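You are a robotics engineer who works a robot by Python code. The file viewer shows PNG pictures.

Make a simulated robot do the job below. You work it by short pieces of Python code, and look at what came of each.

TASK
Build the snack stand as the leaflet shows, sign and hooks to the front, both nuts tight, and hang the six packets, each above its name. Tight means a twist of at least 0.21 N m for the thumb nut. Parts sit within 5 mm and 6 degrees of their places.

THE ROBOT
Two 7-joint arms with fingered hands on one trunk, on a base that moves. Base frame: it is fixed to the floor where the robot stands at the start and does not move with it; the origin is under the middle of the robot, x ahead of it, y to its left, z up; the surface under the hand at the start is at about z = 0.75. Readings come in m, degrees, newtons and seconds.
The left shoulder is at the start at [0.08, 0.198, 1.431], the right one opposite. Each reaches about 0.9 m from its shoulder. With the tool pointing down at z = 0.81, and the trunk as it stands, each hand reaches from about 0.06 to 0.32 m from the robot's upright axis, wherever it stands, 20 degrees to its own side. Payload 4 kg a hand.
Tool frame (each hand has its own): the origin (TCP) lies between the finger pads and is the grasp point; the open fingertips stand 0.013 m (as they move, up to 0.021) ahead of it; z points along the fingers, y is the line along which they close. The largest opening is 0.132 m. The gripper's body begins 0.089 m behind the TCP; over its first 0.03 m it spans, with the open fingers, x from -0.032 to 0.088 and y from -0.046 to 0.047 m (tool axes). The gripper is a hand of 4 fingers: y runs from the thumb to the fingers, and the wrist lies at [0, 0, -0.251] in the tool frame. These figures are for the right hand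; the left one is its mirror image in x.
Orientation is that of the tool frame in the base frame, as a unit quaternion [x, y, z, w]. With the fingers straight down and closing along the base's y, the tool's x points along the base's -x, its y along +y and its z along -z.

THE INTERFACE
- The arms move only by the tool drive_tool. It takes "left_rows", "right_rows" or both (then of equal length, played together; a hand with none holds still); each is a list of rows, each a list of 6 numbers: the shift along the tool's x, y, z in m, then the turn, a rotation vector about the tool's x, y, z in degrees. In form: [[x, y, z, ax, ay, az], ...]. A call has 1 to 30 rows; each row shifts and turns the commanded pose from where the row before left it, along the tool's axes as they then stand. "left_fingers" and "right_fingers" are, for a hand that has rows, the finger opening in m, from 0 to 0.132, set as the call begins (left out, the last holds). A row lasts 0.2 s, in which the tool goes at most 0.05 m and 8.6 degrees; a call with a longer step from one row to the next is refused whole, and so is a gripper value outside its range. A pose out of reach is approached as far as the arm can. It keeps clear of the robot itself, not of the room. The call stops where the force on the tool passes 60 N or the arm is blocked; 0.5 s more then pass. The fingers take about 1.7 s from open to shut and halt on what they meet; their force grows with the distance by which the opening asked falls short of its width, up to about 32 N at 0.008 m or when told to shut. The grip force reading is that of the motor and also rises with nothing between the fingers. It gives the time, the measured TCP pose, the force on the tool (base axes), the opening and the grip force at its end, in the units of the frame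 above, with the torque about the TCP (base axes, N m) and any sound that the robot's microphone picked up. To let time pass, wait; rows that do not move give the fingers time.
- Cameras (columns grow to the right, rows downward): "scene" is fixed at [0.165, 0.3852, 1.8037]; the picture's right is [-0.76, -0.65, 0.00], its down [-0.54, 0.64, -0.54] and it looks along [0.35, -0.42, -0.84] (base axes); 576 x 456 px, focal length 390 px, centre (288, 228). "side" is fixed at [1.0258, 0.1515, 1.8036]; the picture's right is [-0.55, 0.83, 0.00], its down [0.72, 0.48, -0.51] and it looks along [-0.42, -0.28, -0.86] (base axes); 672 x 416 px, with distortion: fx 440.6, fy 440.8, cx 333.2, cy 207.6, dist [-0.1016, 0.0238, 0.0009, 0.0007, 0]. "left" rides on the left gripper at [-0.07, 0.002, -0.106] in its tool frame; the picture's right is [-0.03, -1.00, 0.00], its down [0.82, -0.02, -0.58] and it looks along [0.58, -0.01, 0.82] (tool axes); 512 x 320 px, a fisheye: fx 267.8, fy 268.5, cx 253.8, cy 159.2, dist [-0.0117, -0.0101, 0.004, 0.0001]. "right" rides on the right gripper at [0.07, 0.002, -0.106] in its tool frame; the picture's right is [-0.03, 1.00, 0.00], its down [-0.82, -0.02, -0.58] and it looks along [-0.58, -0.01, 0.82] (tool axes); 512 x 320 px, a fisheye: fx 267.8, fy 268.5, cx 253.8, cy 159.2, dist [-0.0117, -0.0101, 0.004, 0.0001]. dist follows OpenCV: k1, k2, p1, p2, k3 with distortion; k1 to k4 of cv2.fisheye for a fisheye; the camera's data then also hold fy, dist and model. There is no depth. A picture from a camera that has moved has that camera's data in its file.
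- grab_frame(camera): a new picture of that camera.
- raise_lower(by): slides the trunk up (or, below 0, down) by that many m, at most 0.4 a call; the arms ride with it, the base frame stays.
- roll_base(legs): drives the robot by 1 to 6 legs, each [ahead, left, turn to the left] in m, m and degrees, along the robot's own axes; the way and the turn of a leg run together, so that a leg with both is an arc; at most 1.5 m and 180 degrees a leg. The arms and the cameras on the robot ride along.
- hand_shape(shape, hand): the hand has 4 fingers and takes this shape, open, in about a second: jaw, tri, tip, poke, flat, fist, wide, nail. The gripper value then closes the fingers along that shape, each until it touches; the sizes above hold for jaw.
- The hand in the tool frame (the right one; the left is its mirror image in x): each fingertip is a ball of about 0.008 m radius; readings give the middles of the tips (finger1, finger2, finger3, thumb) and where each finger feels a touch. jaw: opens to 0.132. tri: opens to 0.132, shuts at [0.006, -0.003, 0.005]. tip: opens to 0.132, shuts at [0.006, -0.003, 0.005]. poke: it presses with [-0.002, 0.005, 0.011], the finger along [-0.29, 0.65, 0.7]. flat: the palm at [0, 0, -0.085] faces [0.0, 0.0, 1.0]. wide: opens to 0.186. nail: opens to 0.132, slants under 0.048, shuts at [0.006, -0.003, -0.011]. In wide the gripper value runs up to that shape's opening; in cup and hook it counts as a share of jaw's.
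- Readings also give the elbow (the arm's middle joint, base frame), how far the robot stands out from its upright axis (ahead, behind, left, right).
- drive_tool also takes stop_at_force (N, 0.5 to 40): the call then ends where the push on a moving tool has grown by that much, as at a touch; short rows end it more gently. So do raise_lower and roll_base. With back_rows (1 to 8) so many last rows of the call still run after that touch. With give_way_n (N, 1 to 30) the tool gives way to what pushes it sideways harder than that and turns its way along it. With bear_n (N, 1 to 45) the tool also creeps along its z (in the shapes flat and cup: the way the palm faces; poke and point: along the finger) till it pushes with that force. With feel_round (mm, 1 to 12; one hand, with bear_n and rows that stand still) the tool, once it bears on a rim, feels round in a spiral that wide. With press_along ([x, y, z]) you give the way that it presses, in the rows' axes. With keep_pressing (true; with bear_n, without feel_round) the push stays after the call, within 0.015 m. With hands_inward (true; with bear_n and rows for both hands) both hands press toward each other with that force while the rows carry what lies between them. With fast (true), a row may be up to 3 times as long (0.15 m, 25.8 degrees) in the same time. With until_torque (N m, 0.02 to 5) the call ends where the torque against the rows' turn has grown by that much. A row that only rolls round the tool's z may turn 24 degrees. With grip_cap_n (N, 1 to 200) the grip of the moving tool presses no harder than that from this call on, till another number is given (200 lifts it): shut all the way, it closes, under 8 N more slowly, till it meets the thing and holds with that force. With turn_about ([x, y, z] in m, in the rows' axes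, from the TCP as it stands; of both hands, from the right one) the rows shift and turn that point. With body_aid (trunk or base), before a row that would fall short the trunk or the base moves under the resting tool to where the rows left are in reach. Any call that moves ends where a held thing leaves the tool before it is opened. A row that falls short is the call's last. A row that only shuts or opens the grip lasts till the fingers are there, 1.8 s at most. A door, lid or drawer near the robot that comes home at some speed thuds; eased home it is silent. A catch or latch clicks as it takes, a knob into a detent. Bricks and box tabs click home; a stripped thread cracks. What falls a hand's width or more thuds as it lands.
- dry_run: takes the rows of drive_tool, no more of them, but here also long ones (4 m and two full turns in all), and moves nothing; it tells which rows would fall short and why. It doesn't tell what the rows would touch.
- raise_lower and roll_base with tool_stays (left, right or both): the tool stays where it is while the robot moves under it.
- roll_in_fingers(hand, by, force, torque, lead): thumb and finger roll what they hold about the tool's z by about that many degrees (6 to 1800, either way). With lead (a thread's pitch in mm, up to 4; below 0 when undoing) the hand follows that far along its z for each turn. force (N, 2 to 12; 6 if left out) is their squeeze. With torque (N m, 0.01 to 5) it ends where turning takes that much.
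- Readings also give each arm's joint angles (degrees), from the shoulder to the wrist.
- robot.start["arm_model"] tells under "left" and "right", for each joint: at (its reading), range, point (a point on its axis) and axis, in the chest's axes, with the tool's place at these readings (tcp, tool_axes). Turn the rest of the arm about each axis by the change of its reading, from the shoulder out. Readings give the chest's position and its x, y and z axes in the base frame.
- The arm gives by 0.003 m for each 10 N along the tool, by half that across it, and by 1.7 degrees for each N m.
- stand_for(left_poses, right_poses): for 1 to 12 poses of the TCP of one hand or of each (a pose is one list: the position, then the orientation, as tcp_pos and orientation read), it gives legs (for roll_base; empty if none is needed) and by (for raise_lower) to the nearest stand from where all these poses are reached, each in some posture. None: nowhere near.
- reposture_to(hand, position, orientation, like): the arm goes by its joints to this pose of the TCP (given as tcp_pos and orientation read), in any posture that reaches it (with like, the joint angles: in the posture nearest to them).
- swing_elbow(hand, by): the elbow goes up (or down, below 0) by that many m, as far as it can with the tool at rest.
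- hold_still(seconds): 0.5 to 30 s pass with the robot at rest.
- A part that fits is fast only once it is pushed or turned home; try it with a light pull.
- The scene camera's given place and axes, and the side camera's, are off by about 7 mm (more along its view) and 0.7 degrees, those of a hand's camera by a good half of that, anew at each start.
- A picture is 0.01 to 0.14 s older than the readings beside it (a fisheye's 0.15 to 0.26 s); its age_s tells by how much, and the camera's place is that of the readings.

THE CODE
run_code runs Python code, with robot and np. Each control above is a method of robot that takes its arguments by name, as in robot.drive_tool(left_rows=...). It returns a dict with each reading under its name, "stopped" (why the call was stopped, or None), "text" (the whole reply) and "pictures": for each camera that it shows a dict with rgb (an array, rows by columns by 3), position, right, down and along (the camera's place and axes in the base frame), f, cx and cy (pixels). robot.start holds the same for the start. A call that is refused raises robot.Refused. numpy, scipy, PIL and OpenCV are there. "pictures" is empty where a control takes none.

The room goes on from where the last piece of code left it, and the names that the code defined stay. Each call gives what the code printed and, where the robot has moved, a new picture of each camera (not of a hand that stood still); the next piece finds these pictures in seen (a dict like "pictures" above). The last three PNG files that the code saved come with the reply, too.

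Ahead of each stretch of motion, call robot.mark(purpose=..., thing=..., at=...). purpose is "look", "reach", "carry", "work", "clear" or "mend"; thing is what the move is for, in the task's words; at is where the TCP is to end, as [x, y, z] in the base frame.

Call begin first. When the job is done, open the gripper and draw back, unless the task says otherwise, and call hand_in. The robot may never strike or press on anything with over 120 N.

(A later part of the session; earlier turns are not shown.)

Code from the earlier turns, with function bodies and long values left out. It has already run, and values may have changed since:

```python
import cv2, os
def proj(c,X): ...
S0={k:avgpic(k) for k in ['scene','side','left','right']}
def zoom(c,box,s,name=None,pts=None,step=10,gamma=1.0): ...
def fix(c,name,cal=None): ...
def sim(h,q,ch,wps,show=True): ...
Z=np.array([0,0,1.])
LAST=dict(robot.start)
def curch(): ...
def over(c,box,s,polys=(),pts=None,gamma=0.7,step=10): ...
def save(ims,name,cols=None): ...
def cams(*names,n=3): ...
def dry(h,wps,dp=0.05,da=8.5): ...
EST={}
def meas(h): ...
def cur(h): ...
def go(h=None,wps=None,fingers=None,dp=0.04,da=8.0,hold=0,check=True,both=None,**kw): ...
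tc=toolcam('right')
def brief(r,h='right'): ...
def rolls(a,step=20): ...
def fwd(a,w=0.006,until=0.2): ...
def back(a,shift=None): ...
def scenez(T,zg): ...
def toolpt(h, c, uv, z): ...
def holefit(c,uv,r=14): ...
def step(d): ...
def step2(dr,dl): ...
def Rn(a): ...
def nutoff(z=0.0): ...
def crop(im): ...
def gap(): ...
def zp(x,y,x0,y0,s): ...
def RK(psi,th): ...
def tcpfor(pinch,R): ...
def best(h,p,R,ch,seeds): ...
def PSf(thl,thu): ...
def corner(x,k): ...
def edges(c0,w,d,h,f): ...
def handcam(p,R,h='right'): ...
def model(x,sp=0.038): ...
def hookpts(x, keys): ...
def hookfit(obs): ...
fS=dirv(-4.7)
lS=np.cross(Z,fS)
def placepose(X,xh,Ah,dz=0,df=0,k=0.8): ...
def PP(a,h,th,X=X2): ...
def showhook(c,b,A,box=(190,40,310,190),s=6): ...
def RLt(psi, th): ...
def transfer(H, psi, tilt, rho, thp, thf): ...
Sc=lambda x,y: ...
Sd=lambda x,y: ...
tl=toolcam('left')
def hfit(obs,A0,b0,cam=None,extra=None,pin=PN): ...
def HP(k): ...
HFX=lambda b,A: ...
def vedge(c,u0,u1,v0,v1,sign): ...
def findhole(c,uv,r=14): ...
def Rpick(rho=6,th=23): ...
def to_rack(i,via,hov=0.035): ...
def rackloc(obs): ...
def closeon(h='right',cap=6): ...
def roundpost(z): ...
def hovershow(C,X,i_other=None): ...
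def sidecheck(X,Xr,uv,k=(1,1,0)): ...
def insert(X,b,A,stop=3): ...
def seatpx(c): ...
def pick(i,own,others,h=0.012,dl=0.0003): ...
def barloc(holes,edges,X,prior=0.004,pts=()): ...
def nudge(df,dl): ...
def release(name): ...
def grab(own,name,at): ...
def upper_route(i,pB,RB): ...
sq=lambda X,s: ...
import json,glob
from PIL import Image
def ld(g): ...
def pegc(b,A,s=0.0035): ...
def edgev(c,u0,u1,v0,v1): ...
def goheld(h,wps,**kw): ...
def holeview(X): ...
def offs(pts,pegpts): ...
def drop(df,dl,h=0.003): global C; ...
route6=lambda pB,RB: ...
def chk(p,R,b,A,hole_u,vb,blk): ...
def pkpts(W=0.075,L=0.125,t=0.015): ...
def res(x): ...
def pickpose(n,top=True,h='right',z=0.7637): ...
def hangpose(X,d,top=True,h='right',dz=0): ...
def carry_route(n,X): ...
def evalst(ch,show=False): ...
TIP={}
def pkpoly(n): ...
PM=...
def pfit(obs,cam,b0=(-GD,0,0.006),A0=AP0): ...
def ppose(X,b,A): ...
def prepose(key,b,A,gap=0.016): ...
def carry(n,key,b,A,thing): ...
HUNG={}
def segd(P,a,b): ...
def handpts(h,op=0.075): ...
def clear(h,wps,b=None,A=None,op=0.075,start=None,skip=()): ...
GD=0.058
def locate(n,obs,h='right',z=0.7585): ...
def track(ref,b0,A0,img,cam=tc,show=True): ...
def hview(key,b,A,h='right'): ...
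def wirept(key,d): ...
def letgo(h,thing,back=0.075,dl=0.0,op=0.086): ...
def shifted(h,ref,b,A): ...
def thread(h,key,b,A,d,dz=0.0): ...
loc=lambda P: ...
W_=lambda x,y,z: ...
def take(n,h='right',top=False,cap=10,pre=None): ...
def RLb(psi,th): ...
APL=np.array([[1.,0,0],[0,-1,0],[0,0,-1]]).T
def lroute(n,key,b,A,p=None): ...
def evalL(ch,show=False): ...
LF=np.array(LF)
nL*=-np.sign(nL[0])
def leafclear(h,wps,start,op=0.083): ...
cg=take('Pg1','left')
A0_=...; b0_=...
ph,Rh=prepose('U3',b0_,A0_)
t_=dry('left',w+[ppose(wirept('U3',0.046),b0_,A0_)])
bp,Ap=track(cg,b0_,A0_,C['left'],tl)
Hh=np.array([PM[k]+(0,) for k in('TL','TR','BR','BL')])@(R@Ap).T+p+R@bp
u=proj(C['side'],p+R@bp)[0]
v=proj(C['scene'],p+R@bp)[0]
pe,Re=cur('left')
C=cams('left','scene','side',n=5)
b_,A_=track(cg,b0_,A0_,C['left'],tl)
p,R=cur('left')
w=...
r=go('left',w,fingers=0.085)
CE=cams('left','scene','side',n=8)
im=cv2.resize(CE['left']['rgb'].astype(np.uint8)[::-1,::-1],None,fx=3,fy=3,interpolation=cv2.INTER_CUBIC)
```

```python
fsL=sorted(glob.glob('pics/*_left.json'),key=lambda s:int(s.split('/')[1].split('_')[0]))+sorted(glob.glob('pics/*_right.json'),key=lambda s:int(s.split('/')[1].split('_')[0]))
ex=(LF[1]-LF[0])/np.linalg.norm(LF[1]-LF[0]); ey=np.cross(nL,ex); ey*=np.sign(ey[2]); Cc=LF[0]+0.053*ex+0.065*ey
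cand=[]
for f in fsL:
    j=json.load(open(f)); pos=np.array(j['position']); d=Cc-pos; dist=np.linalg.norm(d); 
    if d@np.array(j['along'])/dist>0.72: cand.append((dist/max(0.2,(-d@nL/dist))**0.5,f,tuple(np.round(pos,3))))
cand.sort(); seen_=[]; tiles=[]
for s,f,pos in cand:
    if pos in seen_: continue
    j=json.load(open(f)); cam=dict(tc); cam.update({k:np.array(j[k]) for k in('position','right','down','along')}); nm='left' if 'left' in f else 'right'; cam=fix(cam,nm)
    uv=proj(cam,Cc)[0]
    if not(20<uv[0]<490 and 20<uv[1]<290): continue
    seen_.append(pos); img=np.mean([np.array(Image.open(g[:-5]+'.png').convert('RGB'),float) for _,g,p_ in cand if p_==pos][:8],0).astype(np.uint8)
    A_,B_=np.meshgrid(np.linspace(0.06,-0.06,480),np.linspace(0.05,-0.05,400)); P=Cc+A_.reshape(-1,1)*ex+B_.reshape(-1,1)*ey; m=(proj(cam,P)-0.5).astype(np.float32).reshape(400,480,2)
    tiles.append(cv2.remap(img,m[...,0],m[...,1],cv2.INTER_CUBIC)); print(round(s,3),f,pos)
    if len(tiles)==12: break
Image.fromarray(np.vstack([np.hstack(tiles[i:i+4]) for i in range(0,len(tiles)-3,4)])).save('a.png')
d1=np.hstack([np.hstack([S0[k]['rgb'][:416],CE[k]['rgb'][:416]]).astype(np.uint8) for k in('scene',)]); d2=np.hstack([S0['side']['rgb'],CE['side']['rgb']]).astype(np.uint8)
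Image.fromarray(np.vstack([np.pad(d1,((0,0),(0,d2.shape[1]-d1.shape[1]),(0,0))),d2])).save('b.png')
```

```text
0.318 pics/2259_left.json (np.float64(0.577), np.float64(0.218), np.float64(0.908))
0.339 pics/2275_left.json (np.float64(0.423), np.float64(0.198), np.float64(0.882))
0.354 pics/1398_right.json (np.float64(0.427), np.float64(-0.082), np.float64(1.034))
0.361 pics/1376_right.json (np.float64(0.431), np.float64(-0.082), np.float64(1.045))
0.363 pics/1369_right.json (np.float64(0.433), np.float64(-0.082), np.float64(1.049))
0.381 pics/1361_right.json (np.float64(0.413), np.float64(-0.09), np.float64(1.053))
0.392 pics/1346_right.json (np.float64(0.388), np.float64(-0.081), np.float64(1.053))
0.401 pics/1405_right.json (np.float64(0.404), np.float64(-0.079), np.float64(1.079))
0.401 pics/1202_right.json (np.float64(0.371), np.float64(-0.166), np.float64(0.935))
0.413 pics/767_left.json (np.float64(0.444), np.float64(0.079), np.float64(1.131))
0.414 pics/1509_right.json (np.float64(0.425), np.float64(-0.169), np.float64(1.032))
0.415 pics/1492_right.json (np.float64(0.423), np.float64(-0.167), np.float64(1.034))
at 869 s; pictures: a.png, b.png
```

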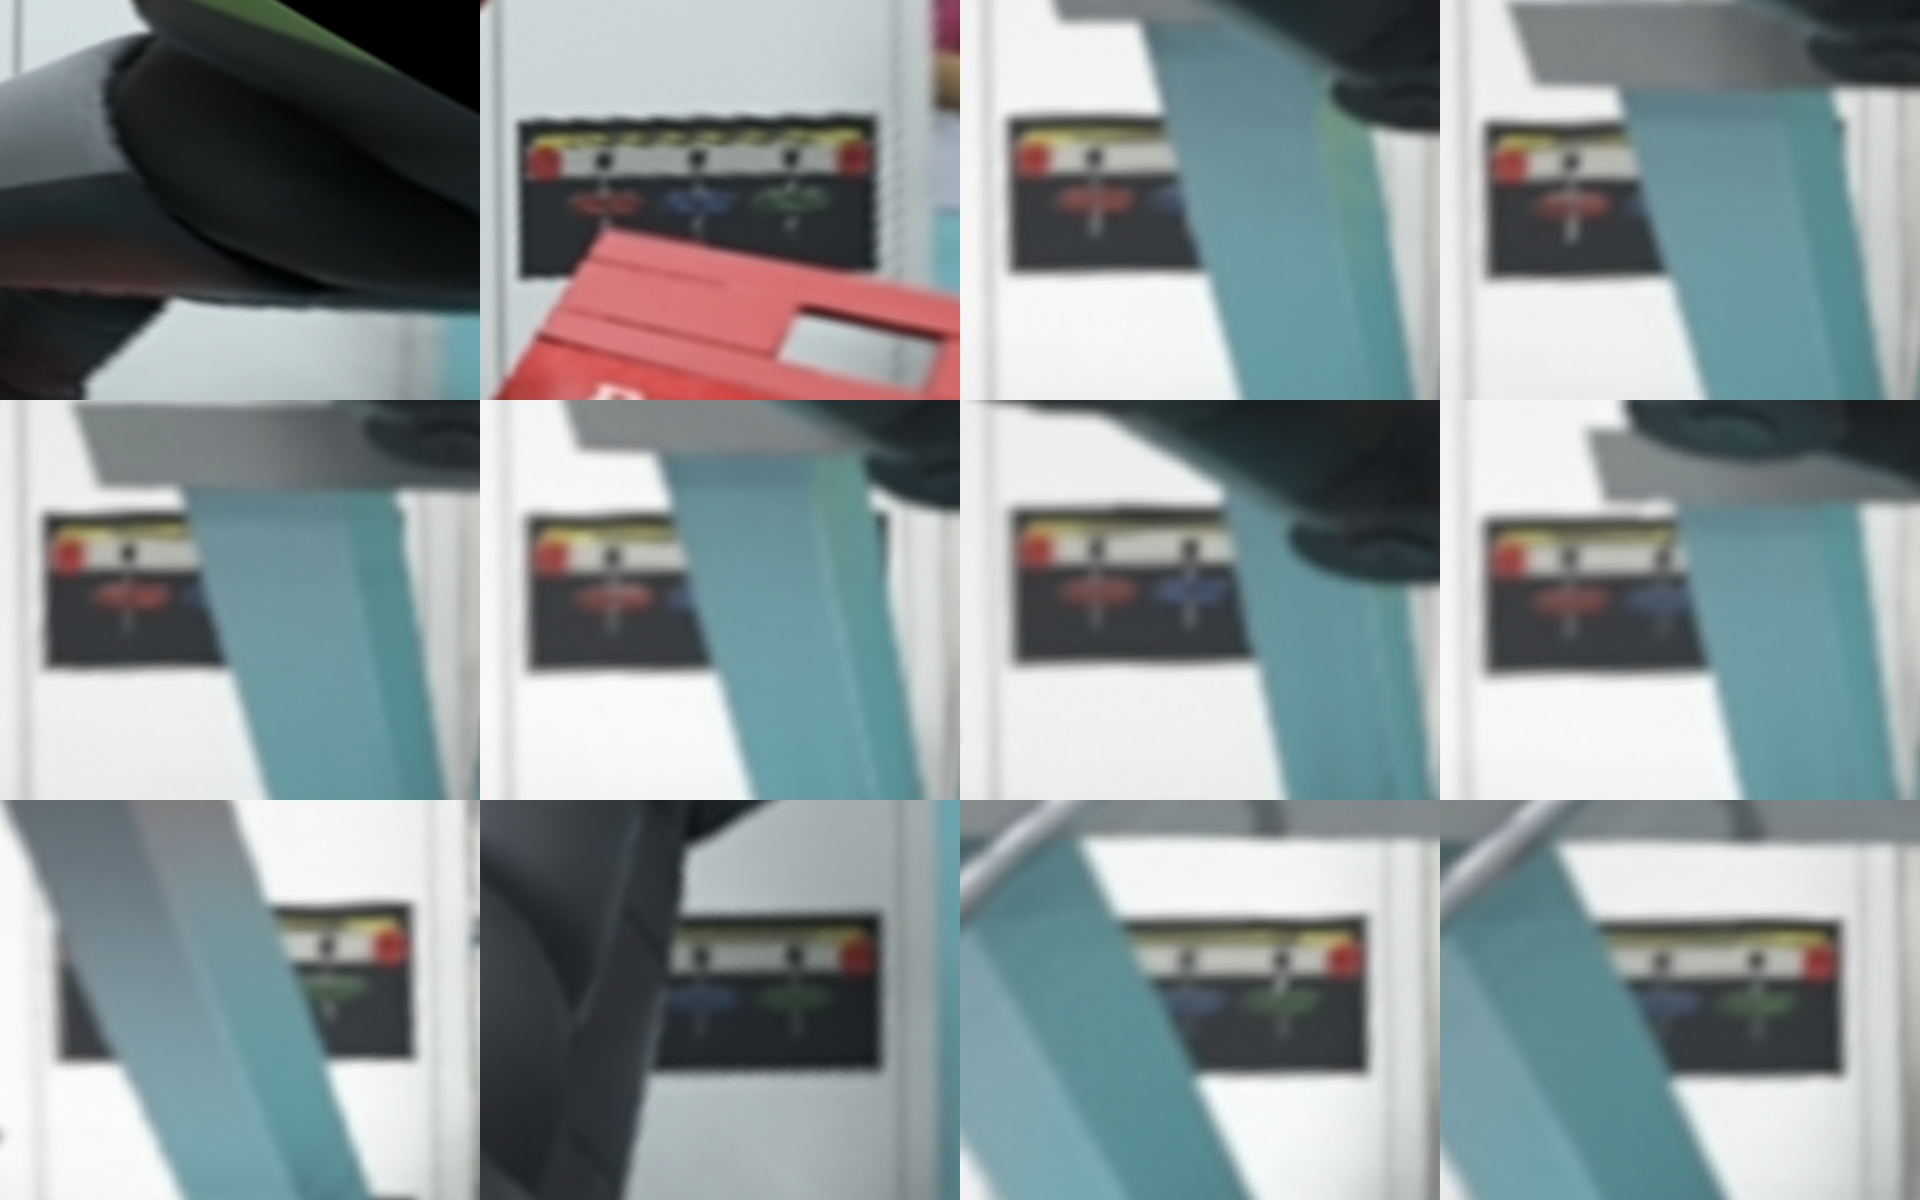

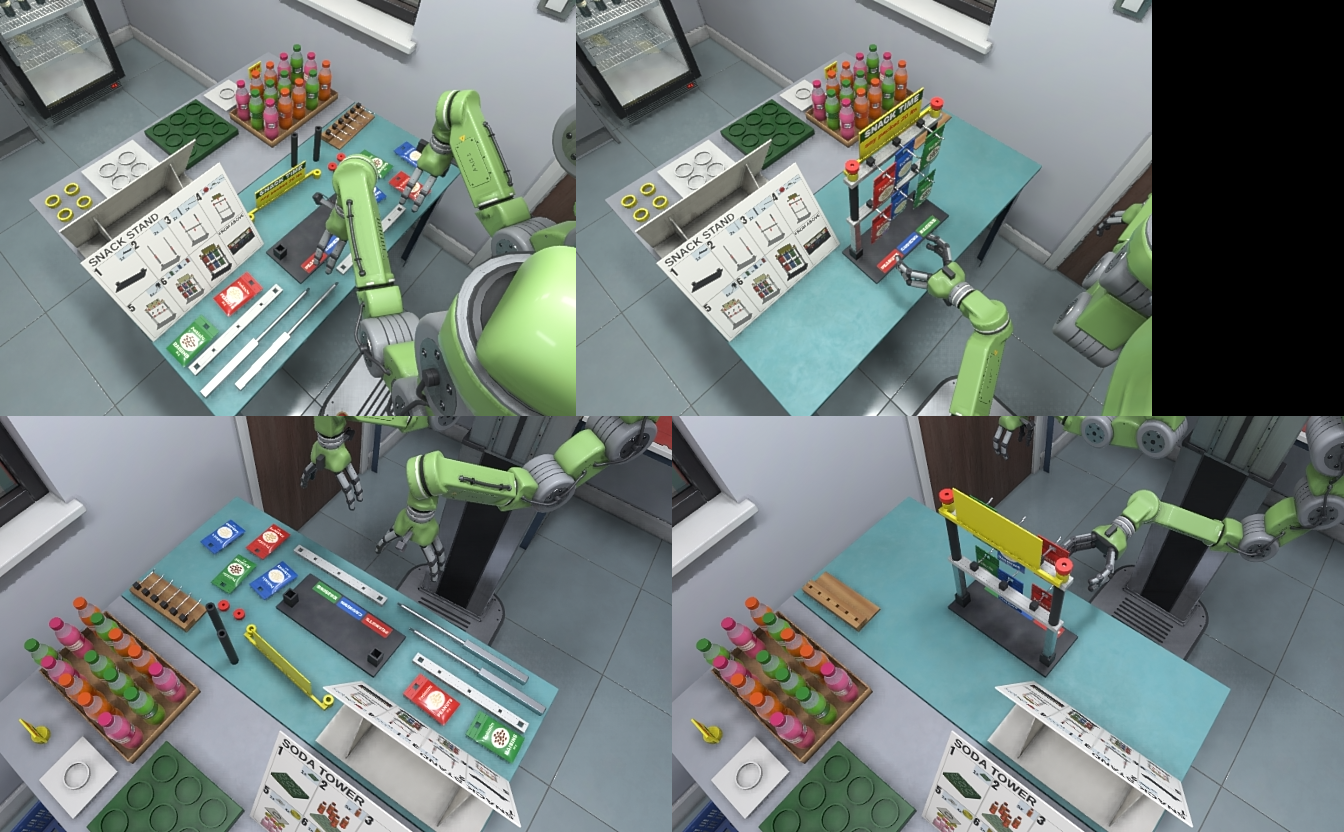

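```python
from PIL import Image
ims={}
for c in ['scene','side','left']:
    r=robot.grab_frame(camera=c)
    p=r['pictures'][c]
    im=Image.fromarray(p['rgb'])
    im=im.resize((im.width*2,im.height*2),Image.LANCZOS)
    im.save(f'final_{c}.png')
print(r['text'][:2500])
```

```text
taken
at 869 s; pictures: final_scene.png, final_side.png, final_left.png
```

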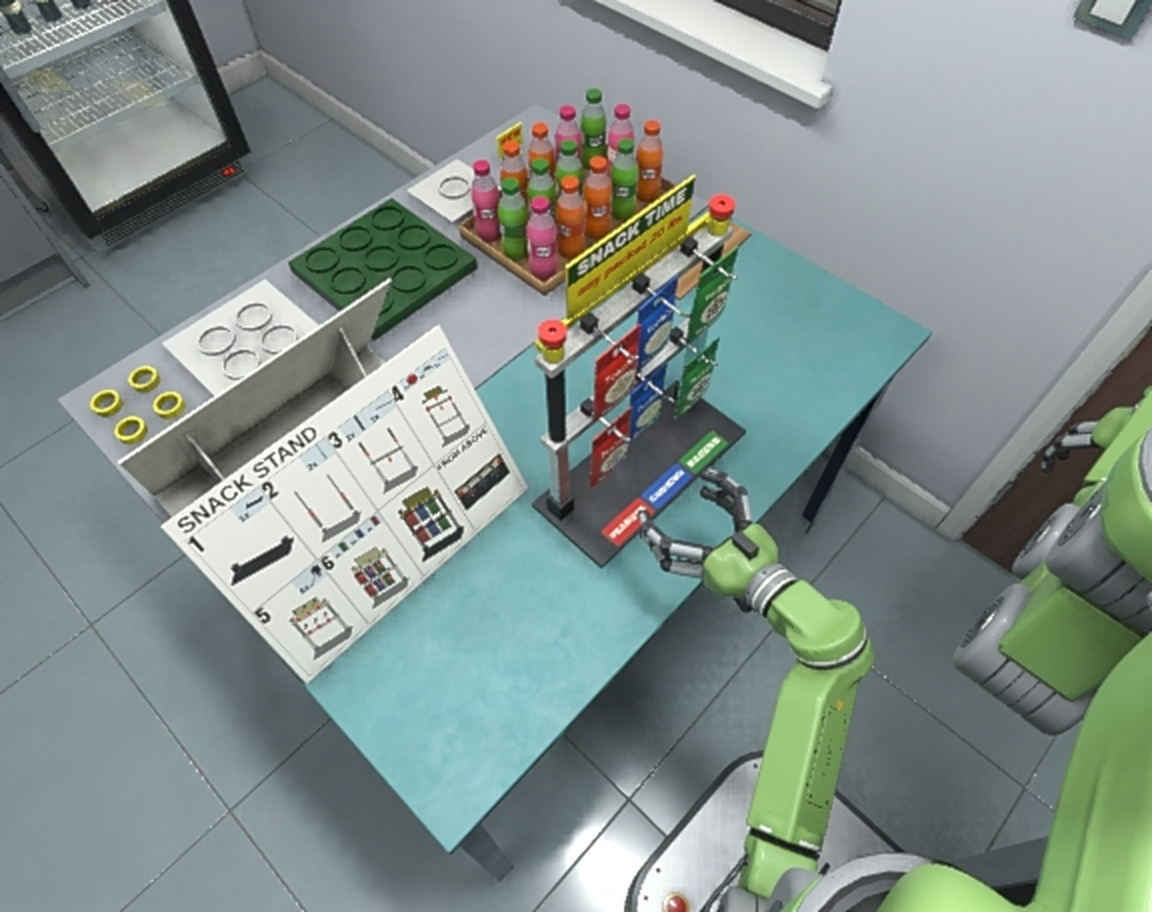

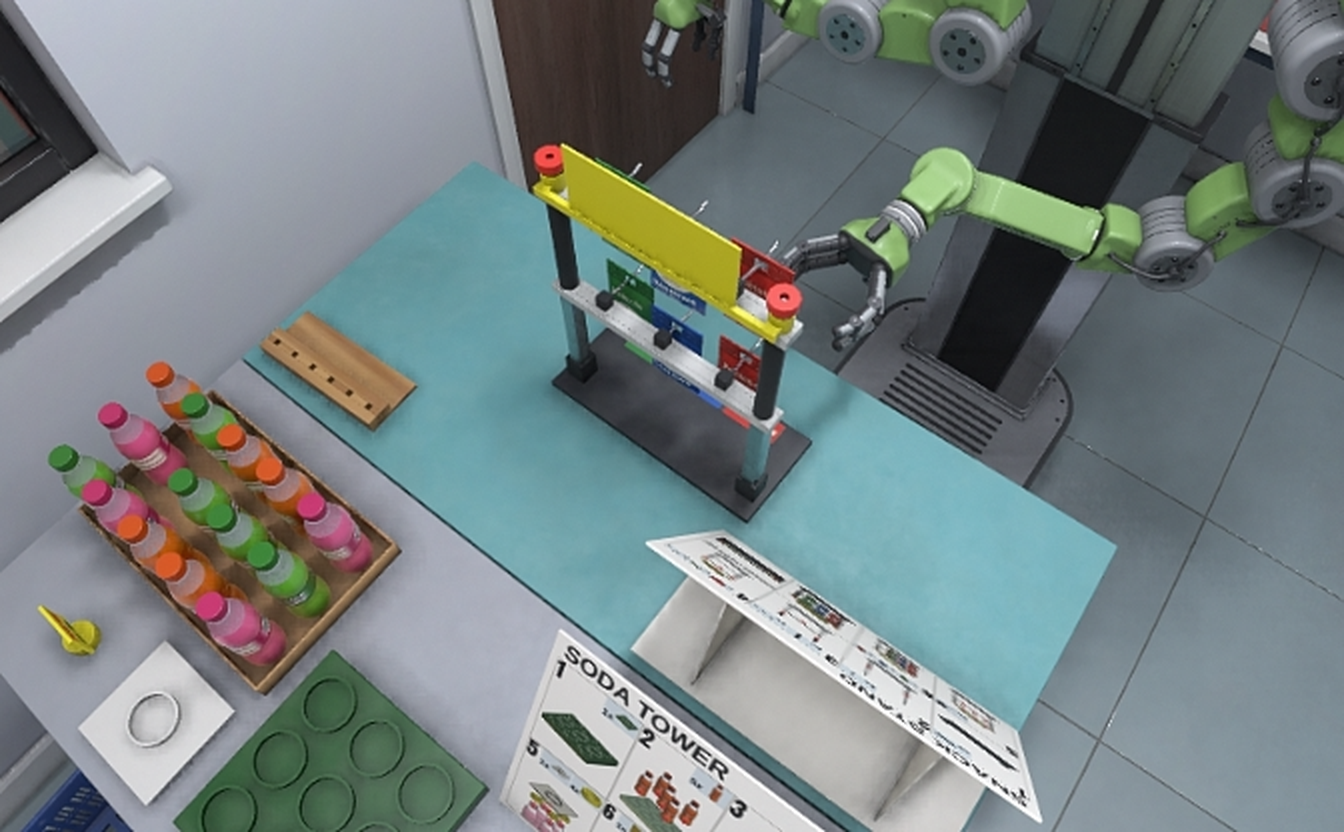

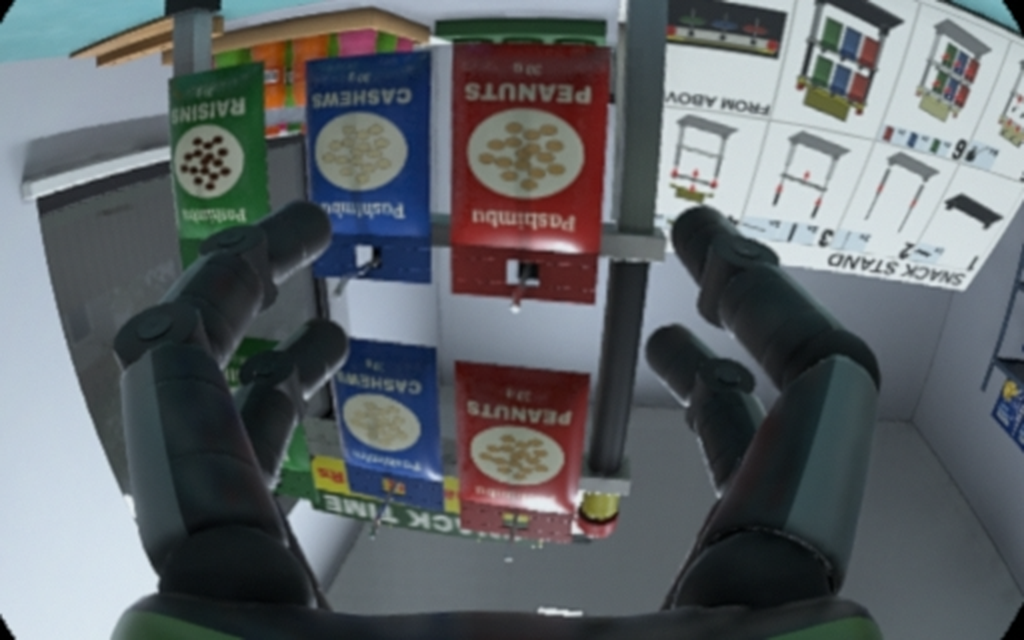

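Request:
hand_in()

```text
Handed in.
```

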